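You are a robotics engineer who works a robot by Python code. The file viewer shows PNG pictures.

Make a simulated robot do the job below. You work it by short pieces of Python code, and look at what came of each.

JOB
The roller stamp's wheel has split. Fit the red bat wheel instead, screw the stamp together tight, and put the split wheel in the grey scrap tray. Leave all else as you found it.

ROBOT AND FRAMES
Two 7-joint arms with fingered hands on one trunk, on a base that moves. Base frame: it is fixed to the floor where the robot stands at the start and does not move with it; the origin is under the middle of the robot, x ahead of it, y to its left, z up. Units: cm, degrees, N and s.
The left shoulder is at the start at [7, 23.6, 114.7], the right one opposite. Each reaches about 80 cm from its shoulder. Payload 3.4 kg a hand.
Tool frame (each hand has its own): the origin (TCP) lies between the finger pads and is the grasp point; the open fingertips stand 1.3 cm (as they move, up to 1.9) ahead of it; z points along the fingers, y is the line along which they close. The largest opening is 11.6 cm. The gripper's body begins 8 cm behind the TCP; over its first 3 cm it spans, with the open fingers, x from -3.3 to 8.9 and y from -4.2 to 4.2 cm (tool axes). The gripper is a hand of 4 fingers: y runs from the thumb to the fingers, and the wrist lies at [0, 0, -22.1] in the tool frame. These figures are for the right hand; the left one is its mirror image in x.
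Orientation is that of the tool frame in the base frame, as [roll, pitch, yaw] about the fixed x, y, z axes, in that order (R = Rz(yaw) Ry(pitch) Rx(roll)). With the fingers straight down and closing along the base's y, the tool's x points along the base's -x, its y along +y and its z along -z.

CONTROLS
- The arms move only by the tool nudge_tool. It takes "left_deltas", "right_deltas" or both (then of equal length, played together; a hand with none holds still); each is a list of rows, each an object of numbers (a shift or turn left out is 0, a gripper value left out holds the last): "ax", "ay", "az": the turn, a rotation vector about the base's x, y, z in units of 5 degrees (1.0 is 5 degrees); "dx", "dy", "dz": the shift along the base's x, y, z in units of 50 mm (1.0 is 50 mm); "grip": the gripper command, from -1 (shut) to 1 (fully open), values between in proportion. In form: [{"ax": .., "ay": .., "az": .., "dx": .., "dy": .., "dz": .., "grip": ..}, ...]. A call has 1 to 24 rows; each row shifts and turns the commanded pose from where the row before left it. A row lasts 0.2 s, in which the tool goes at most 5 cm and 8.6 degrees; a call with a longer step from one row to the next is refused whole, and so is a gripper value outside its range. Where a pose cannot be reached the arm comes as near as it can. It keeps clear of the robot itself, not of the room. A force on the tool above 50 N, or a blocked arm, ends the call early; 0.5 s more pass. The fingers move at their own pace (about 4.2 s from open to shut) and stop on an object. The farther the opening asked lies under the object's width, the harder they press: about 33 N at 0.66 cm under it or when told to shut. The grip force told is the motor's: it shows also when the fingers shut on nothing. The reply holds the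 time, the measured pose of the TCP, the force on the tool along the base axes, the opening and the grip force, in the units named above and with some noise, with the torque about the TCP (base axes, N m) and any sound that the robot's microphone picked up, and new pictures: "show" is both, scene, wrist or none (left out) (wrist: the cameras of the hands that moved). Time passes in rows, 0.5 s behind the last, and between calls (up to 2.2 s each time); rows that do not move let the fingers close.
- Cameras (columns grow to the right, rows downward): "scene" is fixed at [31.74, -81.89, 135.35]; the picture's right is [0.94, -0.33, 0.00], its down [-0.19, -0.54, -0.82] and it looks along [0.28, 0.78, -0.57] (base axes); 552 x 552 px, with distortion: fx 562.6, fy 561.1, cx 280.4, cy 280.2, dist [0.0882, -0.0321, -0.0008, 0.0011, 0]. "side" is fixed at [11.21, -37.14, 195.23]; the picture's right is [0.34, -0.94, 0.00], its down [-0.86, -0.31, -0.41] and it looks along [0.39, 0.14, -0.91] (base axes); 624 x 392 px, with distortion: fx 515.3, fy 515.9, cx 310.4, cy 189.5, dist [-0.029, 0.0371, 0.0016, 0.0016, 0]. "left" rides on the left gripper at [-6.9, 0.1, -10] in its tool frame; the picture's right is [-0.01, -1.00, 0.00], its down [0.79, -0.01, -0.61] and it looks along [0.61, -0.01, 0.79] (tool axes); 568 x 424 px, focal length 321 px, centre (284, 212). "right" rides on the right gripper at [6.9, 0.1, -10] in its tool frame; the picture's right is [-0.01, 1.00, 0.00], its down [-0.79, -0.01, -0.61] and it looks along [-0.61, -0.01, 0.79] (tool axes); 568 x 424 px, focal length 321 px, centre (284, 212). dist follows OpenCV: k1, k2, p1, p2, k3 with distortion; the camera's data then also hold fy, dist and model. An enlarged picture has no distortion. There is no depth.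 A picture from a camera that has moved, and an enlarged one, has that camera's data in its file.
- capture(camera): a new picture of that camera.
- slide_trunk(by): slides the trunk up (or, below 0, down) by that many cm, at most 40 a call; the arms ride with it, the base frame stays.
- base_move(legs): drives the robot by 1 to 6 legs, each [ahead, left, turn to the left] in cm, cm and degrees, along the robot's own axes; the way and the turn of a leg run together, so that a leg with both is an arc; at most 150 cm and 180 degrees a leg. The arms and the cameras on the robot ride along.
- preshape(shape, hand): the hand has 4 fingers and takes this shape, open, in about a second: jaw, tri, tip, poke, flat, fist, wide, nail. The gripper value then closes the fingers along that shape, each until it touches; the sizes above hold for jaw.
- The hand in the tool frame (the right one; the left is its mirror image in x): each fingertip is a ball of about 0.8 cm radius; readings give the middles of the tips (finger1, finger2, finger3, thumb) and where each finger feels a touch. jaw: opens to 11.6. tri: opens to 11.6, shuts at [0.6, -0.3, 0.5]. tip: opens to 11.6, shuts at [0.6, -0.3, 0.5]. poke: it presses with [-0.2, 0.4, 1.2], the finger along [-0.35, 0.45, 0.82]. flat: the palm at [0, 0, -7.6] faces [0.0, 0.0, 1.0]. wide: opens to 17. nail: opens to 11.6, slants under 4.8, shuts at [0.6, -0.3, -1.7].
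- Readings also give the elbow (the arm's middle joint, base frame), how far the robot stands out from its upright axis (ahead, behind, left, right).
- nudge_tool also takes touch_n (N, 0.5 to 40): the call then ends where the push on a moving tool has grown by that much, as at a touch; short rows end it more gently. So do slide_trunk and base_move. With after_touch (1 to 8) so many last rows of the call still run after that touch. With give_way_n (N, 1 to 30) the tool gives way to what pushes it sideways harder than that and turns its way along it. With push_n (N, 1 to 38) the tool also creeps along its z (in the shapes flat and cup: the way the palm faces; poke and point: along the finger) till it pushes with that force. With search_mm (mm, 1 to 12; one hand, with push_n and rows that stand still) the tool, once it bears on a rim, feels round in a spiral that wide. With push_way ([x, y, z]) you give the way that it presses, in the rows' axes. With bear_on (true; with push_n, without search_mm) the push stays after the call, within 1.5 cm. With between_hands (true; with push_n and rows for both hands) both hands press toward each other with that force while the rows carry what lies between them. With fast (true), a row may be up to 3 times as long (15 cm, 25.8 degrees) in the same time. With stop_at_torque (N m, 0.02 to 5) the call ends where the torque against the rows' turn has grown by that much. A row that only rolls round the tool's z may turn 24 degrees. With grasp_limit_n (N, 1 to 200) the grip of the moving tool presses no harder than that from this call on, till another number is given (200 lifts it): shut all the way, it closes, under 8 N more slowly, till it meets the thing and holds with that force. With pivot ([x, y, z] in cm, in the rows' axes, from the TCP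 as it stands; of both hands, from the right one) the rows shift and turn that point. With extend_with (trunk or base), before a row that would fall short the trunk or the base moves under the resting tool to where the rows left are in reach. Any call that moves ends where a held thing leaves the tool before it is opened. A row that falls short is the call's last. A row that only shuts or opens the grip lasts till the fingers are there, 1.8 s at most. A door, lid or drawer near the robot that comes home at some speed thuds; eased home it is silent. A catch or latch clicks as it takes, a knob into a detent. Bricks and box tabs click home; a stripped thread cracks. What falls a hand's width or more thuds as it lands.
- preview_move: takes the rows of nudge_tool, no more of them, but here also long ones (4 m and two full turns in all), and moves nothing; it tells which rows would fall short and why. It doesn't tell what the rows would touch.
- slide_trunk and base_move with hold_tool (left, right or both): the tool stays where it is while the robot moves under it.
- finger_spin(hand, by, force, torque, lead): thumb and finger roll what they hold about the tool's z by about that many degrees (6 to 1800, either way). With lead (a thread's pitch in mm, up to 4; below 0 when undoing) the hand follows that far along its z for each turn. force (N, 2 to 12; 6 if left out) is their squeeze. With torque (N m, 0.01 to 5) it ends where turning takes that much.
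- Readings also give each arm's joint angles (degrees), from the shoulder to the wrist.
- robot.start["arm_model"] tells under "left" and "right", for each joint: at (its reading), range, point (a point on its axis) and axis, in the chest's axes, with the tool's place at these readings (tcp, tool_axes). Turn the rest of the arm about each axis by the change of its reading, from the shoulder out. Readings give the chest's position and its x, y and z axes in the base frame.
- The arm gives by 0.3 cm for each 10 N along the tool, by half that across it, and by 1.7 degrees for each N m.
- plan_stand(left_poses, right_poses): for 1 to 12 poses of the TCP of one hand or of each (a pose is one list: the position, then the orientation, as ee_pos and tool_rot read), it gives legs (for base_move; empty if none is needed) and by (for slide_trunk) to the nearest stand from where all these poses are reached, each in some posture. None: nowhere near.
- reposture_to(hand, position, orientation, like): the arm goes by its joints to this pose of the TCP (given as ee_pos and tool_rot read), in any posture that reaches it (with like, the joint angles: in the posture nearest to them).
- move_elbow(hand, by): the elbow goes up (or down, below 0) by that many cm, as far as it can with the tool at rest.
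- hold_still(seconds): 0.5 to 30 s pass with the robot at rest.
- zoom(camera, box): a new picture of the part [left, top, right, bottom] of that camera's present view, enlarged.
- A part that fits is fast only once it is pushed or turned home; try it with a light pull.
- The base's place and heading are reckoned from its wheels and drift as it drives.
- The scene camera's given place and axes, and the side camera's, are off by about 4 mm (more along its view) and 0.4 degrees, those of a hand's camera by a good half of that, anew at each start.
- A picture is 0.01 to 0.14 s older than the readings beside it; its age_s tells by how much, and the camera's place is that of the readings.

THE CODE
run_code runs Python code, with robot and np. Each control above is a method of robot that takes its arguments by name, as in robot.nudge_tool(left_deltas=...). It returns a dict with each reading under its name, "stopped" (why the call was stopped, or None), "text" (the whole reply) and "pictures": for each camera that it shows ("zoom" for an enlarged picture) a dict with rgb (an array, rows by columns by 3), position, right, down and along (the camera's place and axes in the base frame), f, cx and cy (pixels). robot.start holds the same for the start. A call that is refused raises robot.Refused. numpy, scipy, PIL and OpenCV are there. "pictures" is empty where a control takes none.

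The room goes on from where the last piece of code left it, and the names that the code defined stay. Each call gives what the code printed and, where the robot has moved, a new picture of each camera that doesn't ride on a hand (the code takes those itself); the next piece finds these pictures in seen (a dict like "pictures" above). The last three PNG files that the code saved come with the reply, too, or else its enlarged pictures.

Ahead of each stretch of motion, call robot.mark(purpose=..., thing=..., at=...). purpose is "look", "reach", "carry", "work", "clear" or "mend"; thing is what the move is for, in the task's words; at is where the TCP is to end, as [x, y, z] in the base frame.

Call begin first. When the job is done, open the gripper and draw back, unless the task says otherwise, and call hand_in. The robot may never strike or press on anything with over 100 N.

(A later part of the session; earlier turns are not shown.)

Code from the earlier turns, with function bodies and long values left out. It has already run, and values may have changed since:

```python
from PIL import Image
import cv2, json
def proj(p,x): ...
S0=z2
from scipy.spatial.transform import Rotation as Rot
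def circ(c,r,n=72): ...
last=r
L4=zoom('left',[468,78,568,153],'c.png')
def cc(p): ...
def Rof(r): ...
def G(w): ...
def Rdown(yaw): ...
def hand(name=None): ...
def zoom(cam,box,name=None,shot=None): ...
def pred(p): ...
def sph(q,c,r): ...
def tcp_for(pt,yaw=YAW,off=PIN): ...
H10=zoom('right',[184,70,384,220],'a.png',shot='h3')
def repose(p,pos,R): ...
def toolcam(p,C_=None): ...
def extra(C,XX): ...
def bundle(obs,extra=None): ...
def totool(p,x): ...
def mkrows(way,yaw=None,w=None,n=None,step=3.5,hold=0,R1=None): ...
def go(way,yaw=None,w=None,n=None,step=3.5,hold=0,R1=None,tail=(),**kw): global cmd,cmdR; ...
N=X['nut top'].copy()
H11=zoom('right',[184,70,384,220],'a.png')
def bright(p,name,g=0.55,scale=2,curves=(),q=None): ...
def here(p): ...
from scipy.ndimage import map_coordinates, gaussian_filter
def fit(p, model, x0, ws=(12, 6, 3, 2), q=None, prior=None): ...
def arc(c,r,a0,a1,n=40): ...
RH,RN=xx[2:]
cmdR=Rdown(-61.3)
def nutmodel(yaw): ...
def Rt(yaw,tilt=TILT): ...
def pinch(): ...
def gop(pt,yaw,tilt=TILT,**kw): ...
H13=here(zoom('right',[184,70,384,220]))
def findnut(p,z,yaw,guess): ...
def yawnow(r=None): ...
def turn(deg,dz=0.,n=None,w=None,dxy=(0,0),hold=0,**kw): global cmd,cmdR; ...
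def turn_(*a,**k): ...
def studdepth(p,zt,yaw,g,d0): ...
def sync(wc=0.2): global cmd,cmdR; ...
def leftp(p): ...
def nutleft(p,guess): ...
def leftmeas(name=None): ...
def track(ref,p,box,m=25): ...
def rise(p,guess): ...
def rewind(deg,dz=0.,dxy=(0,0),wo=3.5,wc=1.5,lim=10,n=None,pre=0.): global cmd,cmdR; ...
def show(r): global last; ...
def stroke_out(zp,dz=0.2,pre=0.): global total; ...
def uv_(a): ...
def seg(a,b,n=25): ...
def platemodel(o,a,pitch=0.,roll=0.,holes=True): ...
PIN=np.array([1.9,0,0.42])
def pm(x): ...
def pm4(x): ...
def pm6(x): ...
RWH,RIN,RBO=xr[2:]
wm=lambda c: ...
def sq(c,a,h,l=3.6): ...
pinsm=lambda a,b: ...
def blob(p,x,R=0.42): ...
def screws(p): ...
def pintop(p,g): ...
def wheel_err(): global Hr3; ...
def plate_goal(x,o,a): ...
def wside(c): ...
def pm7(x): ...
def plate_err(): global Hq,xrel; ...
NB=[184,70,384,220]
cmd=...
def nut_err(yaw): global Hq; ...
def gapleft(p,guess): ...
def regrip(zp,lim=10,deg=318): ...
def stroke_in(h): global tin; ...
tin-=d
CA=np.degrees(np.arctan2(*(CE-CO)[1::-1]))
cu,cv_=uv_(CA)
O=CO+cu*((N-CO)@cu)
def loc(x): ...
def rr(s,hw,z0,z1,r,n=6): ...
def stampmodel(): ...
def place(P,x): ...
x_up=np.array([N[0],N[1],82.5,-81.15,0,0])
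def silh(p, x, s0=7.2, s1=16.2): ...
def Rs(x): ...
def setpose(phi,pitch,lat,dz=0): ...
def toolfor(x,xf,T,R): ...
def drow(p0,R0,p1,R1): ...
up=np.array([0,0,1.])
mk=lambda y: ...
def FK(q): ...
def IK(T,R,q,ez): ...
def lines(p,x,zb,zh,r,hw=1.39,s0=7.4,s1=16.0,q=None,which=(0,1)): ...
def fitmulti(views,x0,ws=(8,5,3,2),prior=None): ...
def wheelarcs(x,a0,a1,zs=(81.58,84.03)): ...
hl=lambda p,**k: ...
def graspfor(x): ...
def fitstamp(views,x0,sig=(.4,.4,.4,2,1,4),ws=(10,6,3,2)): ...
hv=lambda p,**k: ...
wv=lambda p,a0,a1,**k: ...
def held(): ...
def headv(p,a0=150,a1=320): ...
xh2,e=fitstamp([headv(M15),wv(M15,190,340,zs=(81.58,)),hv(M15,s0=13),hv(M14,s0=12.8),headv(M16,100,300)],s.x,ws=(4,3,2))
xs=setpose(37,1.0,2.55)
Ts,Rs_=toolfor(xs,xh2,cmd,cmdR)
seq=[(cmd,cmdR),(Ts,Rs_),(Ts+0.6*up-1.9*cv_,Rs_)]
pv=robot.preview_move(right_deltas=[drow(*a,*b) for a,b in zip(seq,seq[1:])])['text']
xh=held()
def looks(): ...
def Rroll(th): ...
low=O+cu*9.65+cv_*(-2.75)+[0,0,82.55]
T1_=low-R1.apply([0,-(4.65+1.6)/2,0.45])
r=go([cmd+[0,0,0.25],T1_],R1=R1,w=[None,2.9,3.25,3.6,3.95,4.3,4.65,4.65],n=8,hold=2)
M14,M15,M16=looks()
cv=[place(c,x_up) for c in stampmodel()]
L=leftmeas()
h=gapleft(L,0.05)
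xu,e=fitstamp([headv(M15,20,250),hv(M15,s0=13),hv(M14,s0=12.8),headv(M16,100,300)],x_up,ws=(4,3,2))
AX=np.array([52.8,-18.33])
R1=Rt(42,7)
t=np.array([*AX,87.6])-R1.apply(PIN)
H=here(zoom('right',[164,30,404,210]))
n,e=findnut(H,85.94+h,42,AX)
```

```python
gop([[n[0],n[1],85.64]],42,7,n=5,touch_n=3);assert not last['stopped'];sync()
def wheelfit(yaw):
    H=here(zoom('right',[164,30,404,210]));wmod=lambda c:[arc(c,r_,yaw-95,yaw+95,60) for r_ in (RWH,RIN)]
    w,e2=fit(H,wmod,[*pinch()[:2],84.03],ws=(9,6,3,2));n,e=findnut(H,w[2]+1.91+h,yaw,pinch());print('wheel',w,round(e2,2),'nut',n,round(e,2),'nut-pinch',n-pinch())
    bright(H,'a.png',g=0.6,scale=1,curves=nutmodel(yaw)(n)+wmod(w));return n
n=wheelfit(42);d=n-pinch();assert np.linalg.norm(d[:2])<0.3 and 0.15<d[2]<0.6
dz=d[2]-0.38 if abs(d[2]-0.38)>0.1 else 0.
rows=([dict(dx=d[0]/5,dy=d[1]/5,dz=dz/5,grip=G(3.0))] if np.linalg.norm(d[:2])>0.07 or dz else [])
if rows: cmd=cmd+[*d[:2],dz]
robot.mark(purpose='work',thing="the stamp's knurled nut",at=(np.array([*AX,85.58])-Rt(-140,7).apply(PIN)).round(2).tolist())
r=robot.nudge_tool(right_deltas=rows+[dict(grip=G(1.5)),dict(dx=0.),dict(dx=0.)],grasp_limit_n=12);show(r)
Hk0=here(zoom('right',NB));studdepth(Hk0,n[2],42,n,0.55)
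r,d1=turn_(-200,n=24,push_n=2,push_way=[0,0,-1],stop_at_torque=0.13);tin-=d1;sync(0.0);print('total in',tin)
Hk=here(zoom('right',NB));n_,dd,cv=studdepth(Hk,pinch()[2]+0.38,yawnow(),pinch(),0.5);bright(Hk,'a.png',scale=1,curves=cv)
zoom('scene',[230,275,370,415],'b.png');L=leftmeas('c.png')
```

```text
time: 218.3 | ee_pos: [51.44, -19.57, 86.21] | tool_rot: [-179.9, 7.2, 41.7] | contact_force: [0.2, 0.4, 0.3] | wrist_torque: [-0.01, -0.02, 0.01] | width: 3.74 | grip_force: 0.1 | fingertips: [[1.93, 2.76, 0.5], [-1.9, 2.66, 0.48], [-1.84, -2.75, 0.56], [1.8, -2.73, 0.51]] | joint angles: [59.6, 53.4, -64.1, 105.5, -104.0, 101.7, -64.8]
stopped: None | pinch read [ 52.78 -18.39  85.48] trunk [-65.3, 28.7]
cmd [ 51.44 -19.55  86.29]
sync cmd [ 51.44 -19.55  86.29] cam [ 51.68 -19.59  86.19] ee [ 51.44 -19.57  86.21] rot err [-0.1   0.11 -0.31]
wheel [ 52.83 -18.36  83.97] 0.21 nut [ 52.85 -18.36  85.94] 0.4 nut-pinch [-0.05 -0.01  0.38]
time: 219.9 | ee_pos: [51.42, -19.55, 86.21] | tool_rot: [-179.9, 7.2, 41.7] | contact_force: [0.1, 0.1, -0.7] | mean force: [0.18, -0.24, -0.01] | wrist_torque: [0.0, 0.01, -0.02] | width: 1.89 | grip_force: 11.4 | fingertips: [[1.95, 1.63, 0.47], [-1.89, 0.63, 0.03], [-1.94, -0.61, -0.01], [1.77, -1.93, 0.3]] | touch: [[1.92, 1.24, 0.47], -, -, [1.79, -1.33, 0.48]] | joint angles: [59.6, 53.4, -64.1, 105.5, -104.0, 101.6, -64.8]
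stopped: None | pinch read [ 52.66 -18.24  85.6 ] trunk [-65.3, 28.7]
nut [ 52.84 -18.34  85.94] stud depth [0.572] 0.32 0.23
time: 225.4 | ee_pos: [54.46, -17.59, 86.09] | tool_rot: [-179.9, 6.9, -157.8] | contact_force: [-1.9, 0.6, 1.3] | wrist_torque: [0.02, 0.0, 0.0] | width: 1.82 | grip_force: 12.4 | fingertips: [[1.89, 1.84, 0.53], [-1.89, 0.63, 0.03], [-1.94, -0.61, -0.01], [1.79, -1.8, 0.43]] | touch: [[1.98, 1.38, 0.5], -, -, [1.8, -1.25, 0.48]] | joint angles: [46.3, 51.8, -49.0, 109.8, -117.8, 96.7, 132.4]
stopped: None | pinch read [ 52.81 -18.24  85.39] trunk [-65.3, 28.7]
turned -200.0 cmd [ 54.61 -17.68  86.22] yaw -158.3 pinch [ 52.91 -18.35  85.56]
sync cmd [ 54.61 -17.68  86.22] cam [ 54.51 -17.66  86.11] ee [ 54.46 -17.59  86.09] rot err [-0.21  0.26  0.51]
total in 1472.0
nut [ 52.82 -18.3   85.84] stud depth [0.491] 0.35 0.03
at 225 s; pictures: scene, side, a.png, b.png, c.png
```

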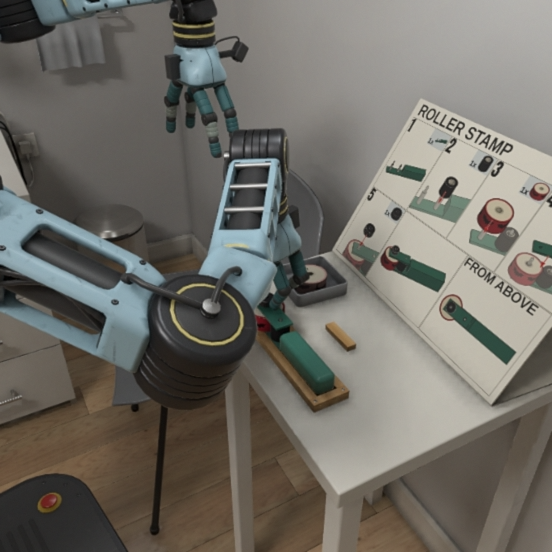

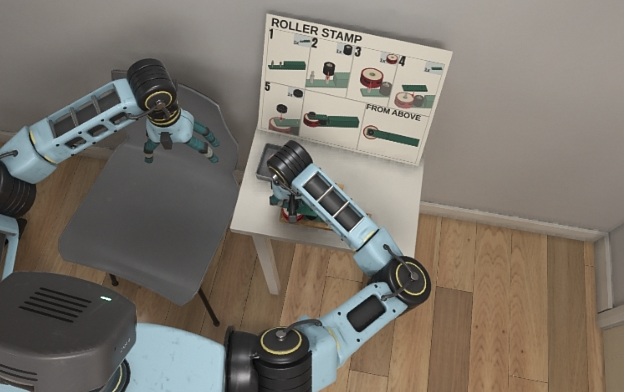

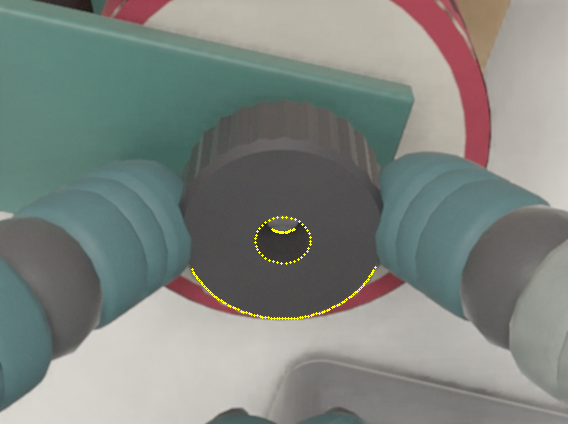

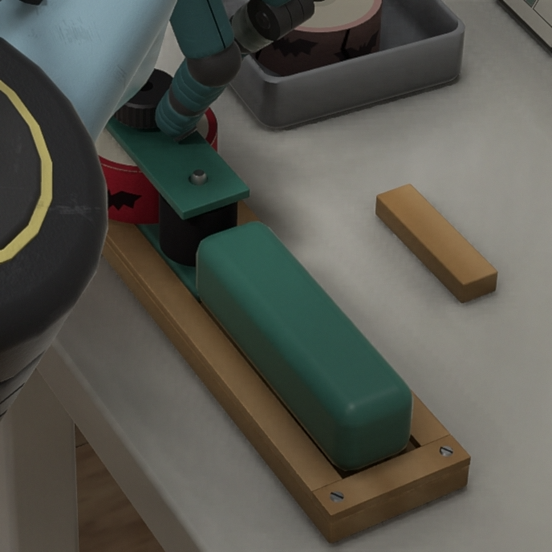

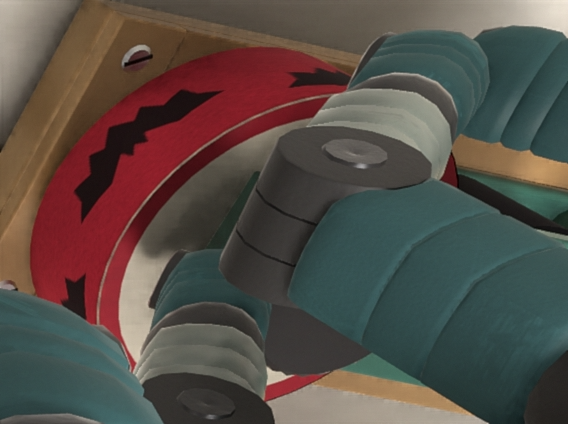

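```python
def tq():
    F=np.array(last.get('right_mean force',last['right_contact_force']));return last['right_wrist_torque'][2]+np.cross(-cmdR.apply(PIN)/100,F)[2]
r,d1=turn_(-33,n=9,dz=0.05,hold=3,stop_at_torque=0.13);tin-=d1;sync(0.2);print('total in',tin,'torque',tq())
Hk2=here(zoom('right',NB));n_,dd,cv=studdepth(Hk2,pinch()[2]+0.38,yawnow(),pinch(),0.5)
def crop(p): return cv2.resize((255*(np.asarray(p['rgb'])[70:330,150:420]/255.)**0.5).astype(np.uint8),None,fx=2,fy=2,interpolation=cv2.INTER_CUBIC)
Image.fromarray(np.hstack([crop(Hk0),crop(Hk),crop(Hk2)])).save('a.png')
```

```text
time: 228.3 | ee_pos: [54.6, -18.58, 86.12] | tool_rot: [179.6, 6.8, 169.4] | contact_force: [0.3, 0.4, -0.7] | mean force: [-0.35, 0.29, 0.09] | wrist_torque: [-0.02, 0.01, 0.14] | width: 1.93 | grip_force: 12.2 | fingertips: [[1.91, 1.73, 0.57], [-1.89, 0.63, 0.03], [-1.94, -0.61, -0.01], [1.87, -1.73, 0.42]] | touch: [[1.89, 1.16, 0.47], -, -, [1.79, -1.36, 0.34]] | joint angles: [44.2, 50.0, -46.1, 109.6, -121.4, 101.5, 164.0]
stopped: None | pinch read [ 52.81 -18.24  85.4 ] trunk [-65.3, 28.7]
turned -33.0 cmd [ 54.59 -18.66  86.15] yaw 169.2 pinch [ 52.79 -18.32  85.51]
sync cmd [ 54.59 -18.66  86.15] cam [ 54.74 -18.7   86.13] ee [ 54.6  -18.58  86.12] rot err [ 0.48 -0.05  0.25]
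total in 1505.0 torque 0.1440428079393936
nut [ 52.89 -18.3   85.87] stud depth [0.563] 0.78 0.29
at 228 s; pictures: scene, side, a.png
```

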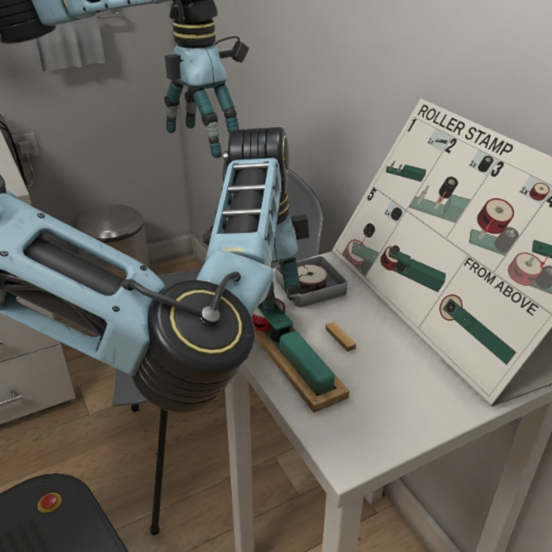

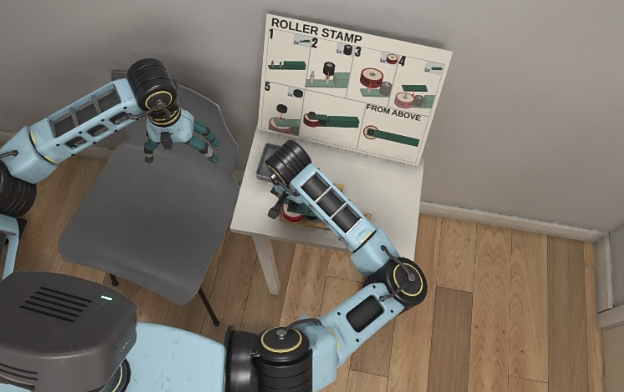

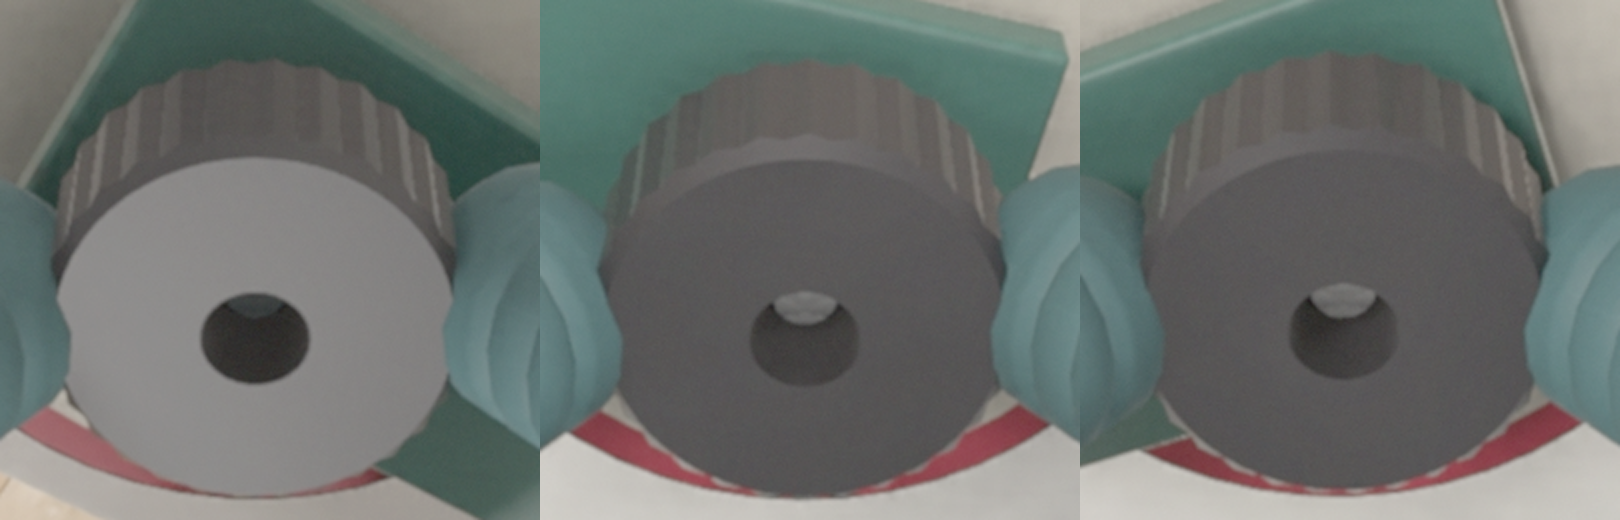

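```python
r,d1=turn_(-6,n=3,hold=3,stop_at_torque=0.1);tin-=d1;sync(0.2);print('total in',tin,'torque',tq())
Hk3=here(zoom('right',NB))
Image.fromarray(np.hstack([crop(Hk),crop(Hk2),crop(Hk3)])).save('a.png');zoom('scene',[230,275,370,415],'b.png');
```

```text
time: 229.6 | ee_pos: [54.66, -18.92, 86.11] | tool_rot: [179.9, 6.9, 163.0] | contact_force: [-0.6, -0.1, -0.6] | mean force: [-0.14, -0.58, -0.12] | wrist_torque: [-0.01, -0.03, 0.11] | width: 1.93 | grip_force: 11.8 | fingertips: [[1.91, 1.73, 0.57], [-1.89, 0.63, 0.03], [-1.94, -0.61, -0.01], [1.87, -1.73, 0.42]] | touch: [[1.97, 1.19, 0.5], -, -, [1.89, -1.28, 0.34]] | joint angles: [44.0, 49.2, -45.8, 109.4, -122.4, 102.9, 170.0]
stopped: None | pinch read [ 52.92 -18.39  85.39] trunk [-65.3, 28.7]
turned -6.0 cmd [ 54.61 -18.83  86.13] yaw 163.4 pinch [ 52.85 -18.3   85.49]
sync cmd [ 54.61 -18.83  86.13] cam [ 54.6  -18.74  86.2 ] ee [ 54.66 -18.92  86.11] rot err [-0.34  0.02 -0.33]
total in 1511.0 torque 0.09906307352080919
at 230 s; pictures: scene, side, a.png, b.png
```

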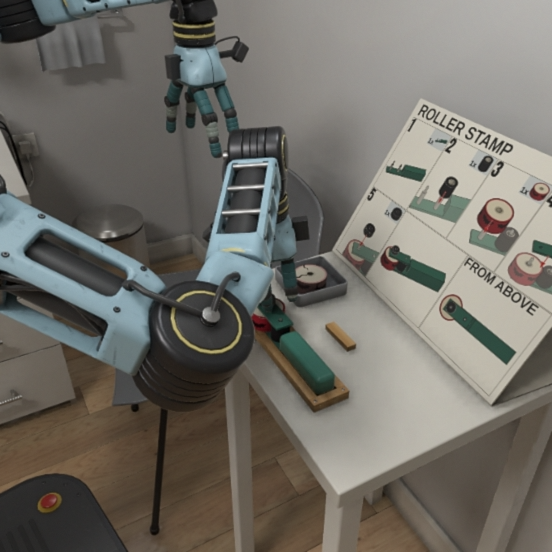

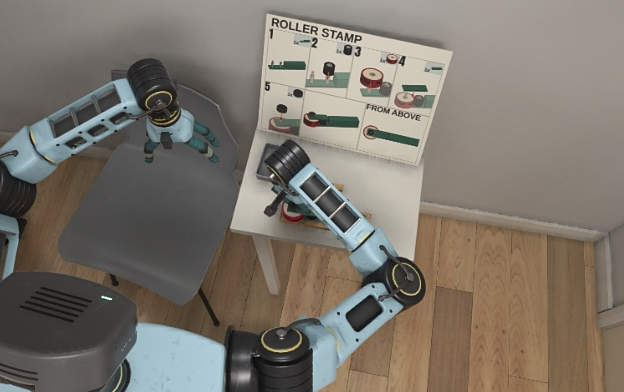

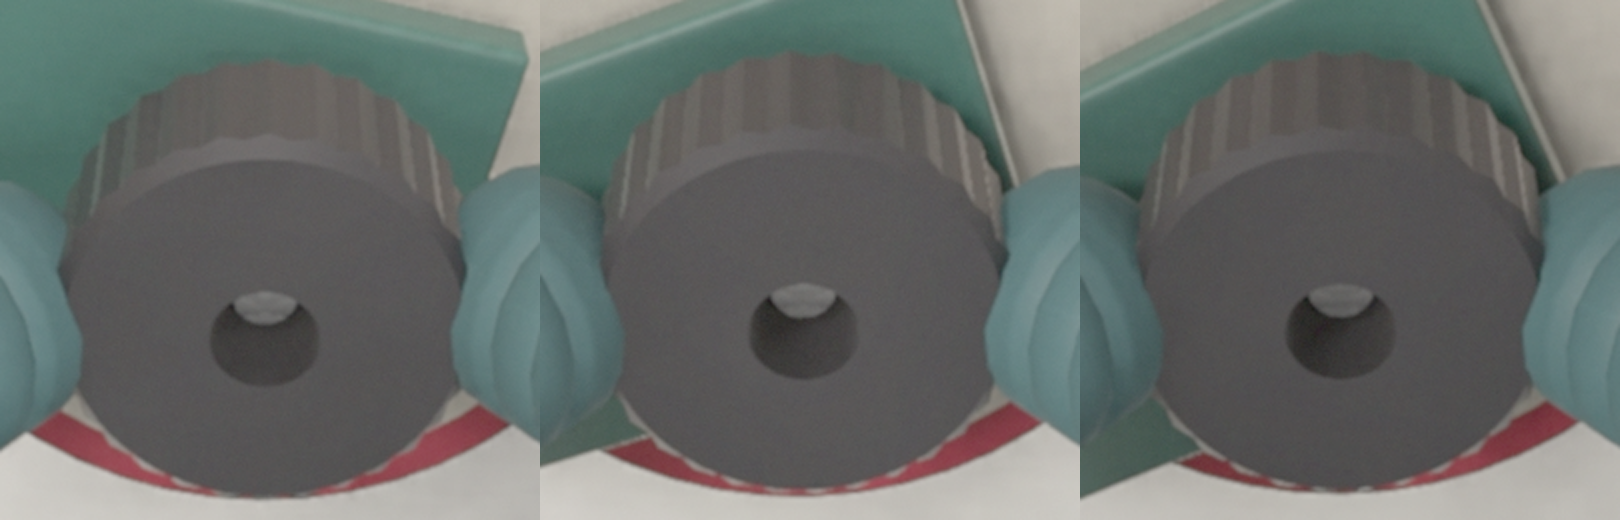

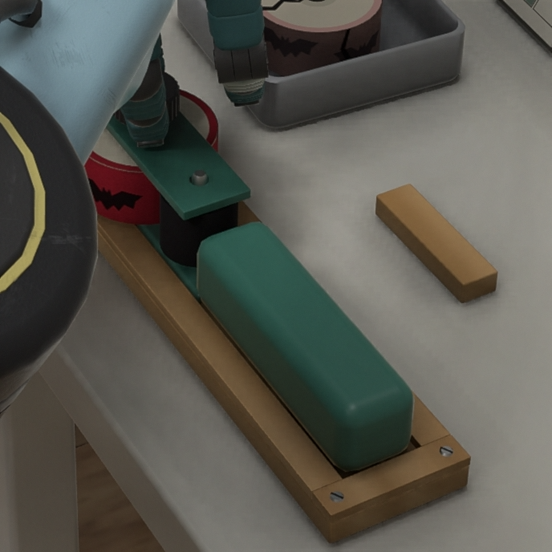

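```python
def knurl(p,zt,g,NT=None):
    q=cc(p);y=q['right'];yaw=np.degrees(np.arctan2(y[0],-y[1]))
    x,e=fit(p,lambda x:[circ([x[0],x[1],zt],RH,40)],g[:2],ws=(12,6,3,2));n=np.array([*x,zt])
    a=yaw+np.linspace(-55,55,441);im=np.log(np.asarray(p['rgb']).astype(float).mean(2)+5);S=0
    for dz in np.linspace(0.3,0.85,8):
        uv=proj(q,n+np.stack([1.26*np.cos(np.radians(a)),1.26*np.sin(np.radians(a)),-dz+0*a],1));S=S+map_coordinates(im,[uv[:,1]-.5,uv[:,0]-.5],order=1)
    # radius of the lower silhouette
    rs=np.linspace(1.12,1.42,61);R_=[]
    rgb=np.asarray(p['rgb']).astype(float);gr=gaussian_filter(np.log((rgb[...,1]+5)/(rgb[...,0]+5)),0.8)
    for ai in a:
        uv=proj(q,n+np.stack([rs*np.cos(np.radians(ai)),rs*np.sin(np.radians(ai)),-1.0+0*rs],1));v=map_coordinates(gr,[uv[:,1]-.5,uv[:,0]-.5],order=1);v=(v-v[:6].mean())/(v[-6:].mean()-v[:6].mean()+1e-6);R_.append(-np.clip(v,0,1).sum())
    from scipy.ndimage import gaussian_filter1d as gf
    R_=np.array(R_);R_=(R_-gf(R_,30))*np.hanning(len(a))
    amp={k:np.sum(R_*np.exp(1j*k*np.radians(a))) for k in range(22,40)};kb=max(amp,key=lambda k:abs(amp[k]));k=NT or kb
    xs_,_=fit(p,lambda x:[arc([n[0],n[1],zt-x[0]],0.21,yaw+140,yaw+220,20)],[0.5],ws=(6,3,2))
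    return dict(yaw=round(yaw,1),teeth=kb,phase=round(np.degrees(np.angle(amp[k]))/k%(360/k),1),depth=round(xs_[0],3))
for nm,p,zt,g in (('start',H10,85.94,N),('pinched',H11,85.94,N),('after spin',H13,85.95,[52.93,-18.43]),('Hk0',Hk0,85.96,[52.84,-18.34]),('Hk',Hk,85.88,[52.82,-18.3]),('Hk2',Hk2,85.9,[52.85,-18.3]),('Hk3',Hk3,85.9,[52.85,-18.3])):
    print(nm,knurl(p,zt,np.array(g),30))
```

```text
start {'yaw': np.float64(-81.8), 'teeth': 29, 'phase': np.float64(8.9), 'depth': np.float64(0.503)}
pinched {'yaw': np.float64(-81.8), 'teeth': 29, 'phase': np.float64(8.9), 'depth': np.float64(0.501)}
after spin {'yaw': np.float64(-62.0), 'teeth': 30, 'phase': np.float64(2.8), 'depth': np.float64(0.501)}
Hk0 {'yaw': np.float64(41.0), 'teeth': 30, 'phase': np.float64(0.1), 'depth': np.float64(0.553)}
Hk {'yaw': np.float64(-158.5), 'teeth': 30, 'phase': np.float64(8.2), 'depth': np.float64(0.491)}
Hk2 {'yaw': np.float64(168.8), 'teeth': 30, 'phase': np.float64(4.0), 'depth': np.float64(0.483)}
Hk3 {'yaw': np.float64(162.5), 'teeth': 30, 'phase': np.float64(0.4), 'depth': np.float64(0.485)}
at 230 s; pictures: none, as the robot has not moved
```

```python
r=robot.nudge_tool(right_deltas=[dict(grip=G(3.3))]);show(r)
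p=pinch();r,_=turn_(75,dz=85.66-p[2],n=9,touch_n=2.5);assert not r['stopped'];sync()
h=0.0;n=wheelfit(yawnow());d=n-pinch()
Hk4=here(zoom('right',NB));print(knurl(Hk4,n[2],n,30));zoom('scene',[230,275,370,415],'b.png');
```

```text
time: 230.9 | ee_pos: [54.61, -18.89, 86.15] | tool_rot: [179.8, 6.9, 162.9] | contact_force: [-0.9, 0.2, -0.4] | mean force: [-0.12, -0.46, 0.14] | wrist_torque: [0.01, 0.02, 0.0] | width: 3.38 | grip_force: 0.0 | fingertips: [[1.91, 2.46, 0.51], [-1.88, 2.38, 0.32], [-1.89, -2.3, 0.4], [1.91, -2.5, 0.41]] | joint angles: [44.0, 49.2, -45.7, 109.5, -122.3, 103.0, 170.3]
stopped: None | pinch read [ 52.85 -18.37  85.46] trunk [-65.3, 28.7]
time: 233.3 | ee_pos: [53.79, -16.89, 86.33] | tool_rot: [179.8, 6.7, -122.2] | contact_force: [-0.1, 0.8, 0.1] | wrist_torque: [0.02, 0.01, -0.01] | width: 3.3 | grip_force: 0.1 | fingertips: [[1.91, 2.46, 0.51], [-1.89, 2.46, 0.47], [-1.89, -2.54, 0.5], [1.91, -2.5, 0.41]] | joint angles: [48.2, 53.1, -50.9, 109.3, -112.3, 93.9, 97.1]
stopped: None | pinch read [ 52.82 -18.46  85.65] trunk [-65.3, 28.7]
turned 75.0 cmd [ 53.84 -16.74  86.3 ] yaw -121.9 pinch [ 52.87 -18.29  85.66]
sync cmd [ 53.84 -16.74  86.3 ] cam [ 53.79 -16.73  86.48] ee [ 53.79 -16.89  86.33] rot err [-0.05  0.14 -0.25]
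wheel [ 52.8  -18.43  84.05] 0.14 nut [ 52.86 -18.36  85.96] 0.76 nut-pinch [ 0.04 -0.01  0.22]
{'yaw': np.float64(-122.8), 'teeth': 30, 'phase': np.float64(0.4), 'depth': np.float64(0.495)}
at 233 s; pictures: scene, side, a.png, b.png
```

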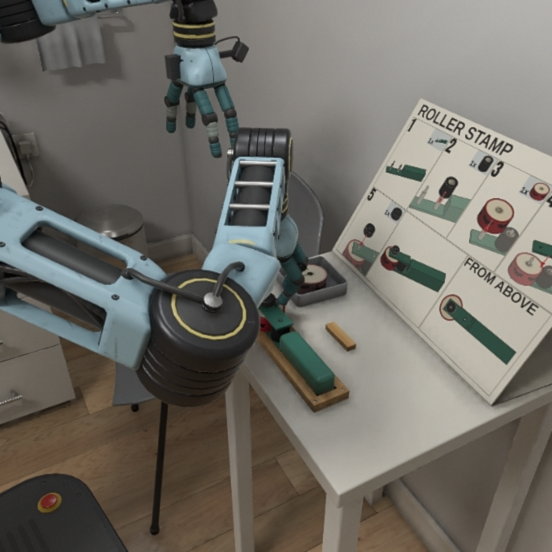

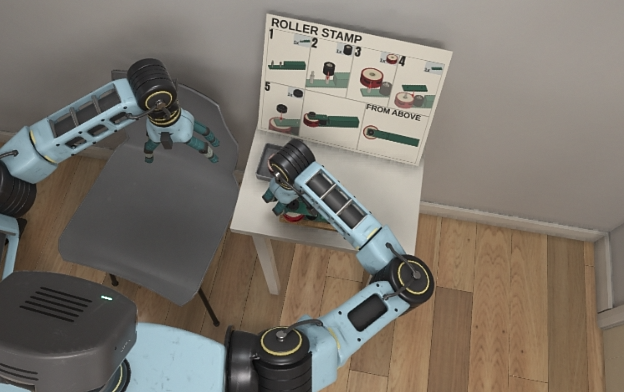

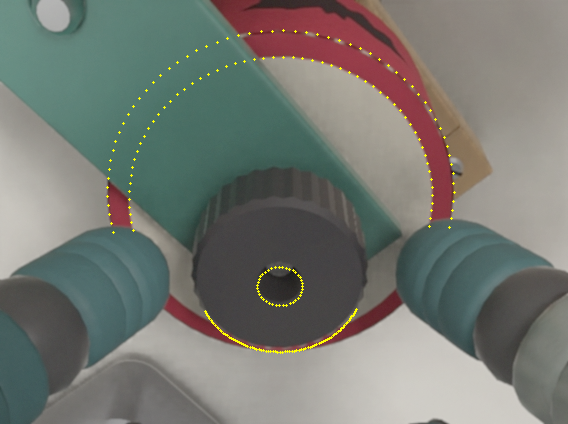

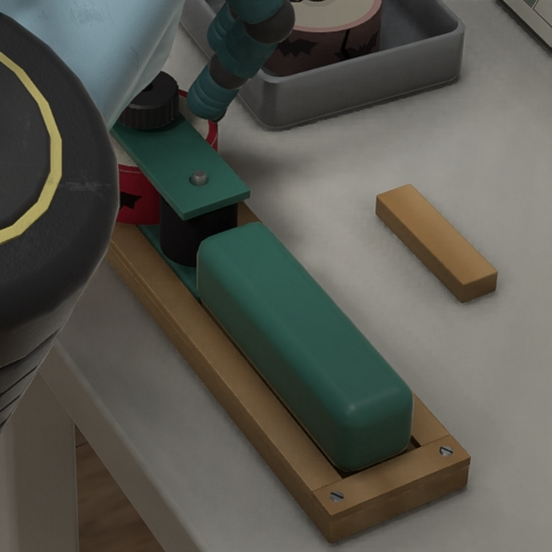

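```python
cmd=cmd+[0,0,-0.18]
r=robot.nudge_tool(right_deltas=[dict(dz=-0.18/5,grip=G(3.0)),dict(grip=G(0.8)),dict(dx=0.),dict(dx=0.)],grasp_limit_n=22);show(r)
r,d1=turn_(-24,n=12,hold=2,stop_at_torque=0.2);sync(0.2);print('torque',tq())
Hk5=here(zoom('right',NB));print(knurl(Hk5,pinch()[2]+0.4,pinch(),30))
bright(Hk5,'a.png',scale=1);zoom('scene',[230,275,370,415],'b.png');
```

```text
time: 234.7 | ee_pos: [53.72, -16.73, 86.11] | tool_rot: [179.8, 6.7, -122.3] | contact_force: [0.0, 0.9, -0.1] | mean force: [-0.31, 0.11, 0.04] | wrist_torque: [0.05, 0.01, 0.01] | width: 1.76 | grip_force: 21.8 | fingertips: [[1.87, 1.83, 0.53], [-1.91, 0.45, 0.1], [-1.92, -0.5, 0.06], [1.96, -1.74, 0.39]] | touch: [[1.88, 1.31, 0.52], -, -, [1.84, -1.25, 0.41]] | joint angles: [48.0, 53.1, -50.9, 109.3, -112.5, 93.7, 97.2]
stopped: None | pinch read [ 52.69 -18.27  85.43] trunk [-65.3, 28.7]
time: 240.1 | ee_pos: [54.39, -17.3, 86.12] | tool_rot: [179.9, 7.1, -145.6] | contact_force: [-0.8, 0.8, 0.1] | mean force: [-0.15, 0.44, 0.1] | wrist_torque: [0.04, 0.02, 0.17] | width: 1.75 | grip_force: 22.5 | fingertips: [[1.99, 1.64, 0.42], [-1.91, 0.45, 0.1], [-1.92, -0.5, 0.06], [1.8, -1.69, 0.39]] | touch: [[1.8, 1.29, 0.51], -, -, [1.78, -1.17, 0.44]] | joint angles: [46.5, 52.5, -49.3, 109.9, -116.1, 95.1, 120.2]
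stopped: None | pinch read [ 52.89 -18.35  85.48] trunk [-65.3, 28.7]
turned -24.0 cmd [ 54.35 -17.33  86.2 ] yaw -146.1 pinch [ 52.82 -18.35  85.56]
sync cmd [ 54.35 -17.33  86.2 ] cam [ 54.36 -17.24  86.19] ee [ 54.39 -17.3   86.12] rot err [ 0.12 -0.29  0.54]
torque 0.17821320534567667
{'yaw': np.float64(-146.3), 'teeth': 30, 'phase': np.float64(8.0), 'depth': np.float64(0.48)}
at 240 s; pictures: scene, side, a.png, b.png
```

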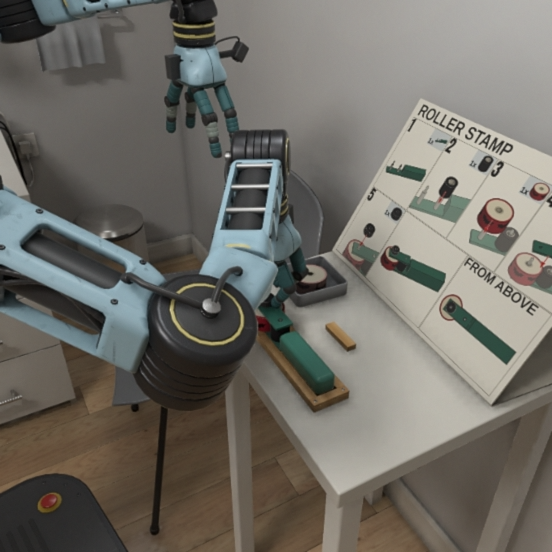

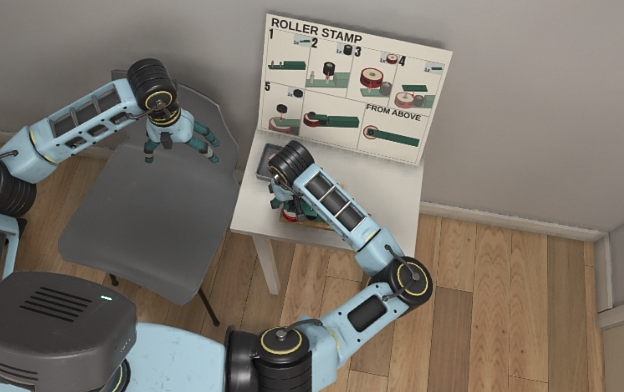

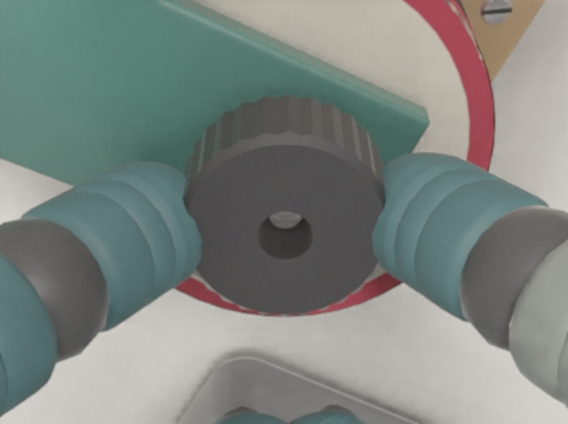

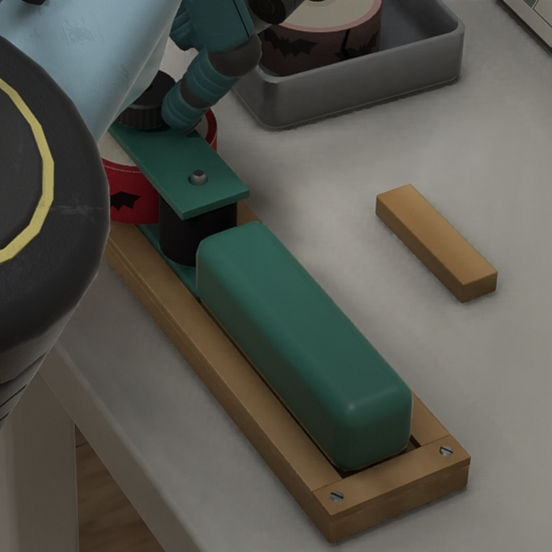

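```python
r,d1=turn_(-10,n=4,hold=2,stop_at_torque=0.08);sync(0.2);print('torque',tq())
Hk6=here(zoom('right',NB));print(knurl(Hk6,pinch()[2]+0.4,pinch(),30))
bright(Hk6,'a.png',scale=1);zoom('scene',[230,275,370,415],'b.png');
```

```text
time: 242.4 | ee_pos: [54.61, -17.69, 86.05] | tool_rot: [179.5, 6.9, -155.6] | contact_force: [0.1, 0.2, 0.8] | mean force: [0.2, 0.08, -0.07] | wrist_torque: [0.01, 0.03, 0.22] | width: 1.75 | grip_force: 21.9 | fingertips: [[1.99, 1.64, 0.42], [-1.91, 0.45, 0.1], [-1.92, -0.5, 0.06], [1.8, -1.69, 0.39]] | touch: [[1.77, 1.3, 0.53], -, -, [1.83, -1.2, 0.42]] | joint angles: [45.8, 52.1, -48.5, 109.9, -117.2, 96.2, 129.9]
stopped: None | pinch read [ 52.95 -18.47  85.42] trunk [-65.3, 28.7]
turned -10.0 cmd [ 54.53 -17.56  86.16] yaw -155.6 pinch [ 52.86 -18.32  85.51]
sync cmd [ 54.53 -17.56  86.16] cam [ 54.55 -17.61  86.13] ee [ 54.61 -17.69  86.05] rot err [0.29 0.3  0.05]
torque 0.2198280286137425
{'yaw': np.float64(-156.2), 'teeth': 30, 'phase': np.float64(0.0), 'depth': np.float64(0.475)}
at 242 s; pictures: scene, side, a.png, b.png
```

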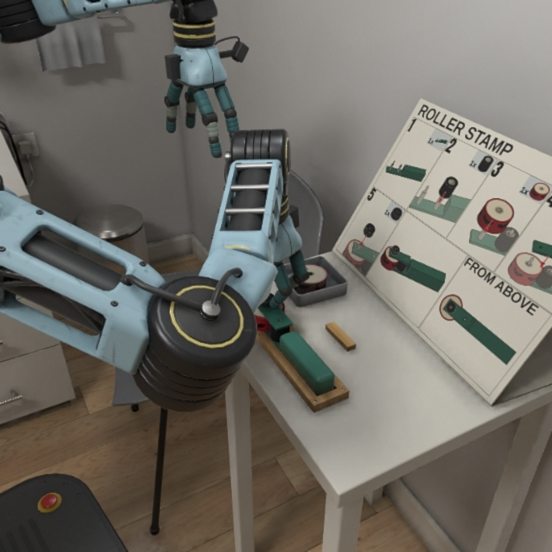

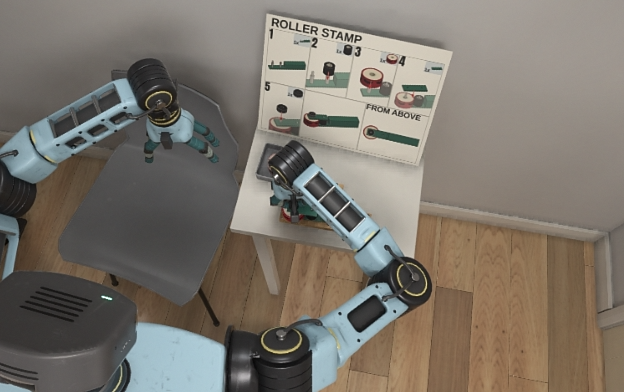

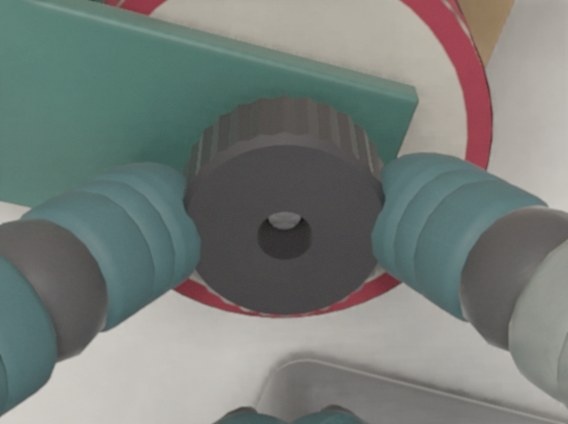

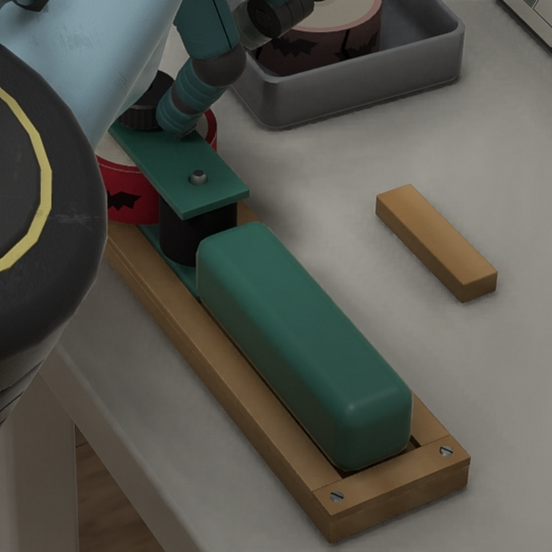

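```python
robot.mark(purpose='clear',thing='the roller stamp',at=[46.5,-28.5,99.5])
r=robot.nudge_tool(right_deltas=[dict(grip=G(3.4)),dict(dz=0.1),dict(dz=0.2),dict(dz=0.3)]);show(r);cmd=cmd+[0,0,3]
go([cmd+[-0.8,-1.2,3.5],[46.5,-28.5,99.5]],-158,w=11.6,n=14,grasp_limit_n=200)
F1=zoom('scene',[230,250,380,420]);F2=leftmeas();F3=hand()
print('gap now',gapleft(F2,0.0),'gap at start',gapleft(L4,0.0))
F4=zoom('scene',[230,270,370,420])
print('handle',track(S0,F4,[300,360,420,470]),'block',track(S0,F4,[360,180,490,310]),'tray',track(S0,F4,[390,30,460,115]),'plate',track(S0,F4,[170,165,260,225]),'nut',track(S0,F4,[130,85,175,115]))
bright(F1,'a.png',g=0.75);bright(F2,'b.png',g=0.7,scale=1);bright(F3,'c.png',g=0.8,scale=1)
```

```text
time: 244.3 | ee_pos: [54.43, -17.61, 89.18] | tool_rot: [179.4, 6.9, -156.0] | contact_force: [-0.5, -0.1, -0.1] | wrist_torque: [-0.01, 0.01, 0.01] | width: 3.44 | grip_force: 0.0 | fingertips: [[1.94, 2.54, 0.5], [-1.91, 2.45, 0.44], [-1.88, -2.54, 0.39], [1.9, -2.55, 0.4]] | joint angles: [48.9, 52.0, -46.7, 111.0, -114.5, 100.3, 130.9]
stopped: None | pinch read [ 52.74 -18.36  88.5 ] trunk [-65.3, 28.7]
time: 247.6 | ee_pos: [46.5, -28.41, 99.57] | tool_rot: [-179.6, 0.1, -158.6] | contact_force: [-0.4, -0.2, 0.0] | wrist_torque: [0.02, 0.0, -0.04] | width: 11.5 | grip_force: 0.2 | fingertips: [[1.89, 6.61, 0.49], [-1.93, 6.56, 0.52], [-1.94, -6.56, 0.5], [1.89, -6.62, 0.39]] | joint angles: [56.5, 80.0, -40.3, 127.8, -84.8, 106.7, 133.9]
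stopped: None | pinch read [ 44.74 -29.11  99.13] trunk [-65.3, 28.7]
cmd [ 46.5 -28.5  99.5]
stamp shift px [-5.19  3.31] 0.95 nut px [340.97 307.08] gap -0.003
stamp shift px [-8.69  2.81] 0.82 nut px [336.95 310.85] gap 0.04
gap now -0.003027478664239649 gap at start 0.03997439252671472
handle (array([-0.31,  0.19]), 0.98) block (array([-0.19, -0.06]), 0.99) tray (array([ 6.56, -6.31]), 0.97) plate (array([0.19, 0.69]), 0.99) nut (array([-1.31, -9.44]), 0.34)
at 248 s; pictures: scene, side, a.png, b.png, c.png
```

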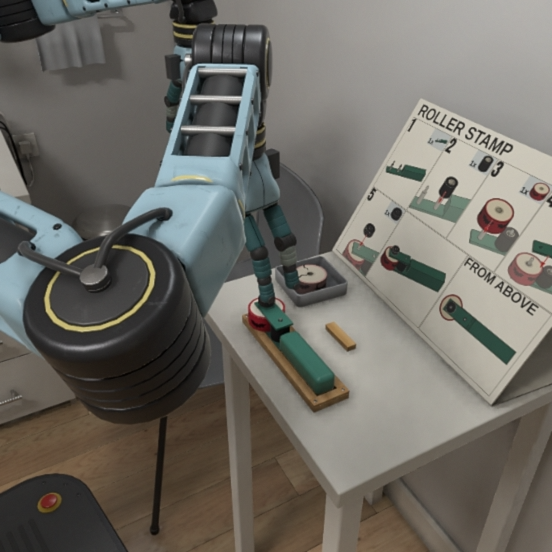

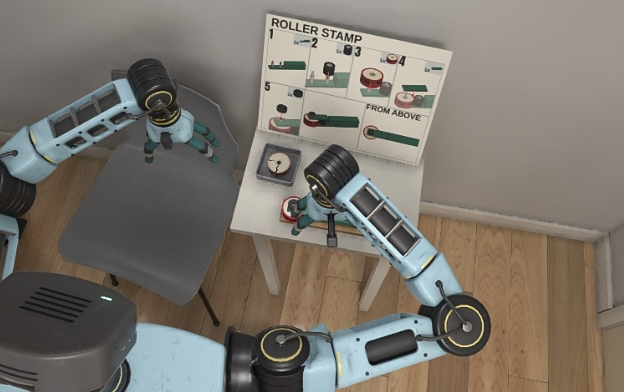

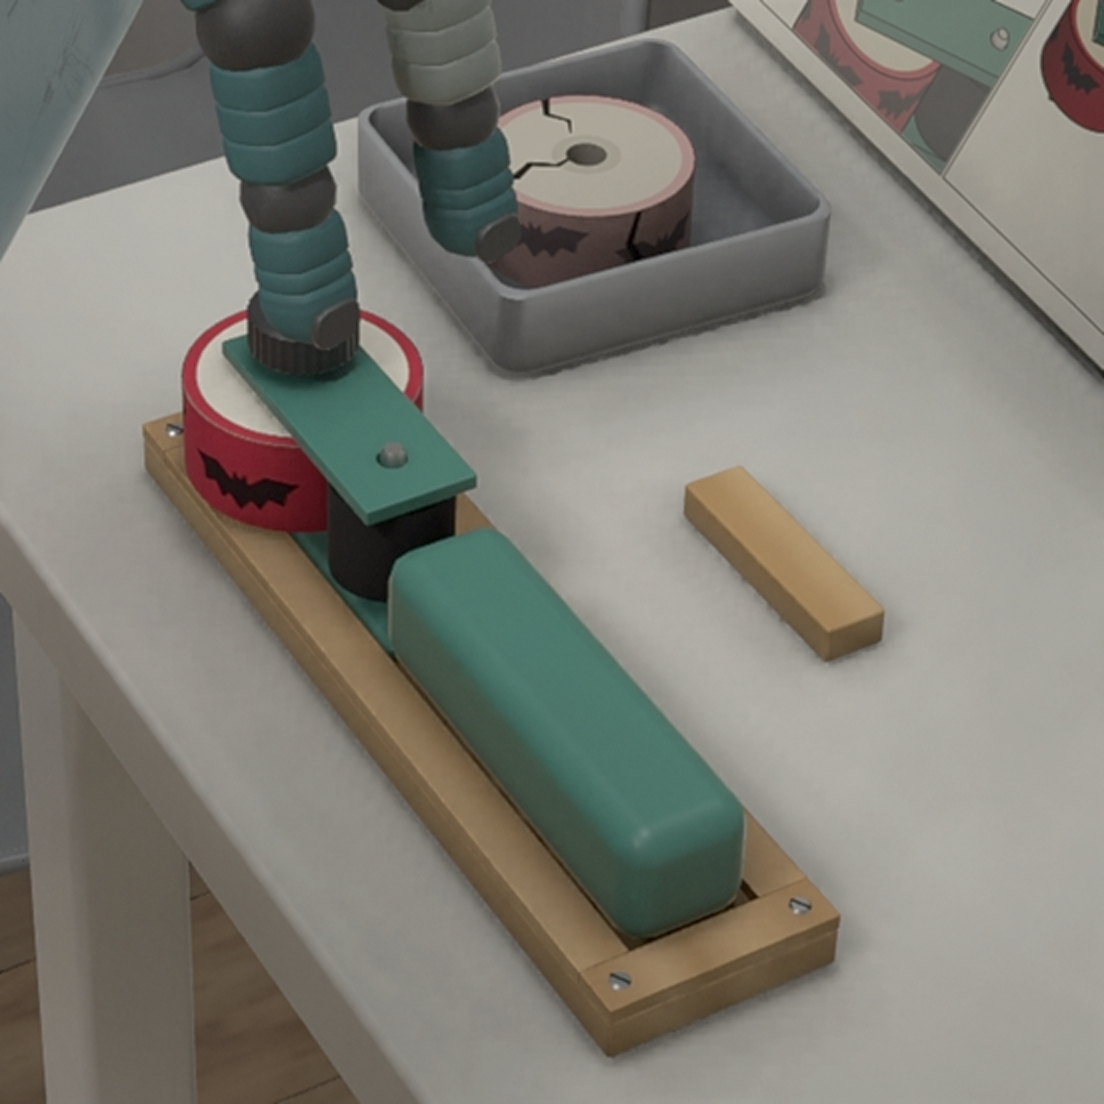

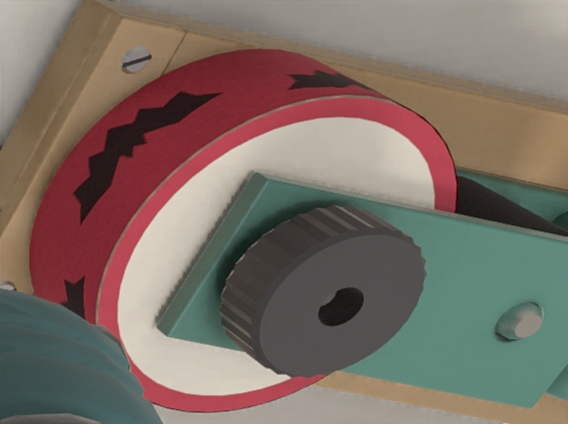

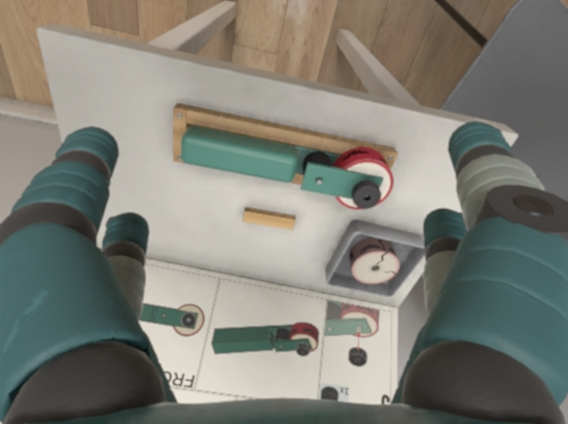

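Request:
hand_in()

```text
Handed in.
```

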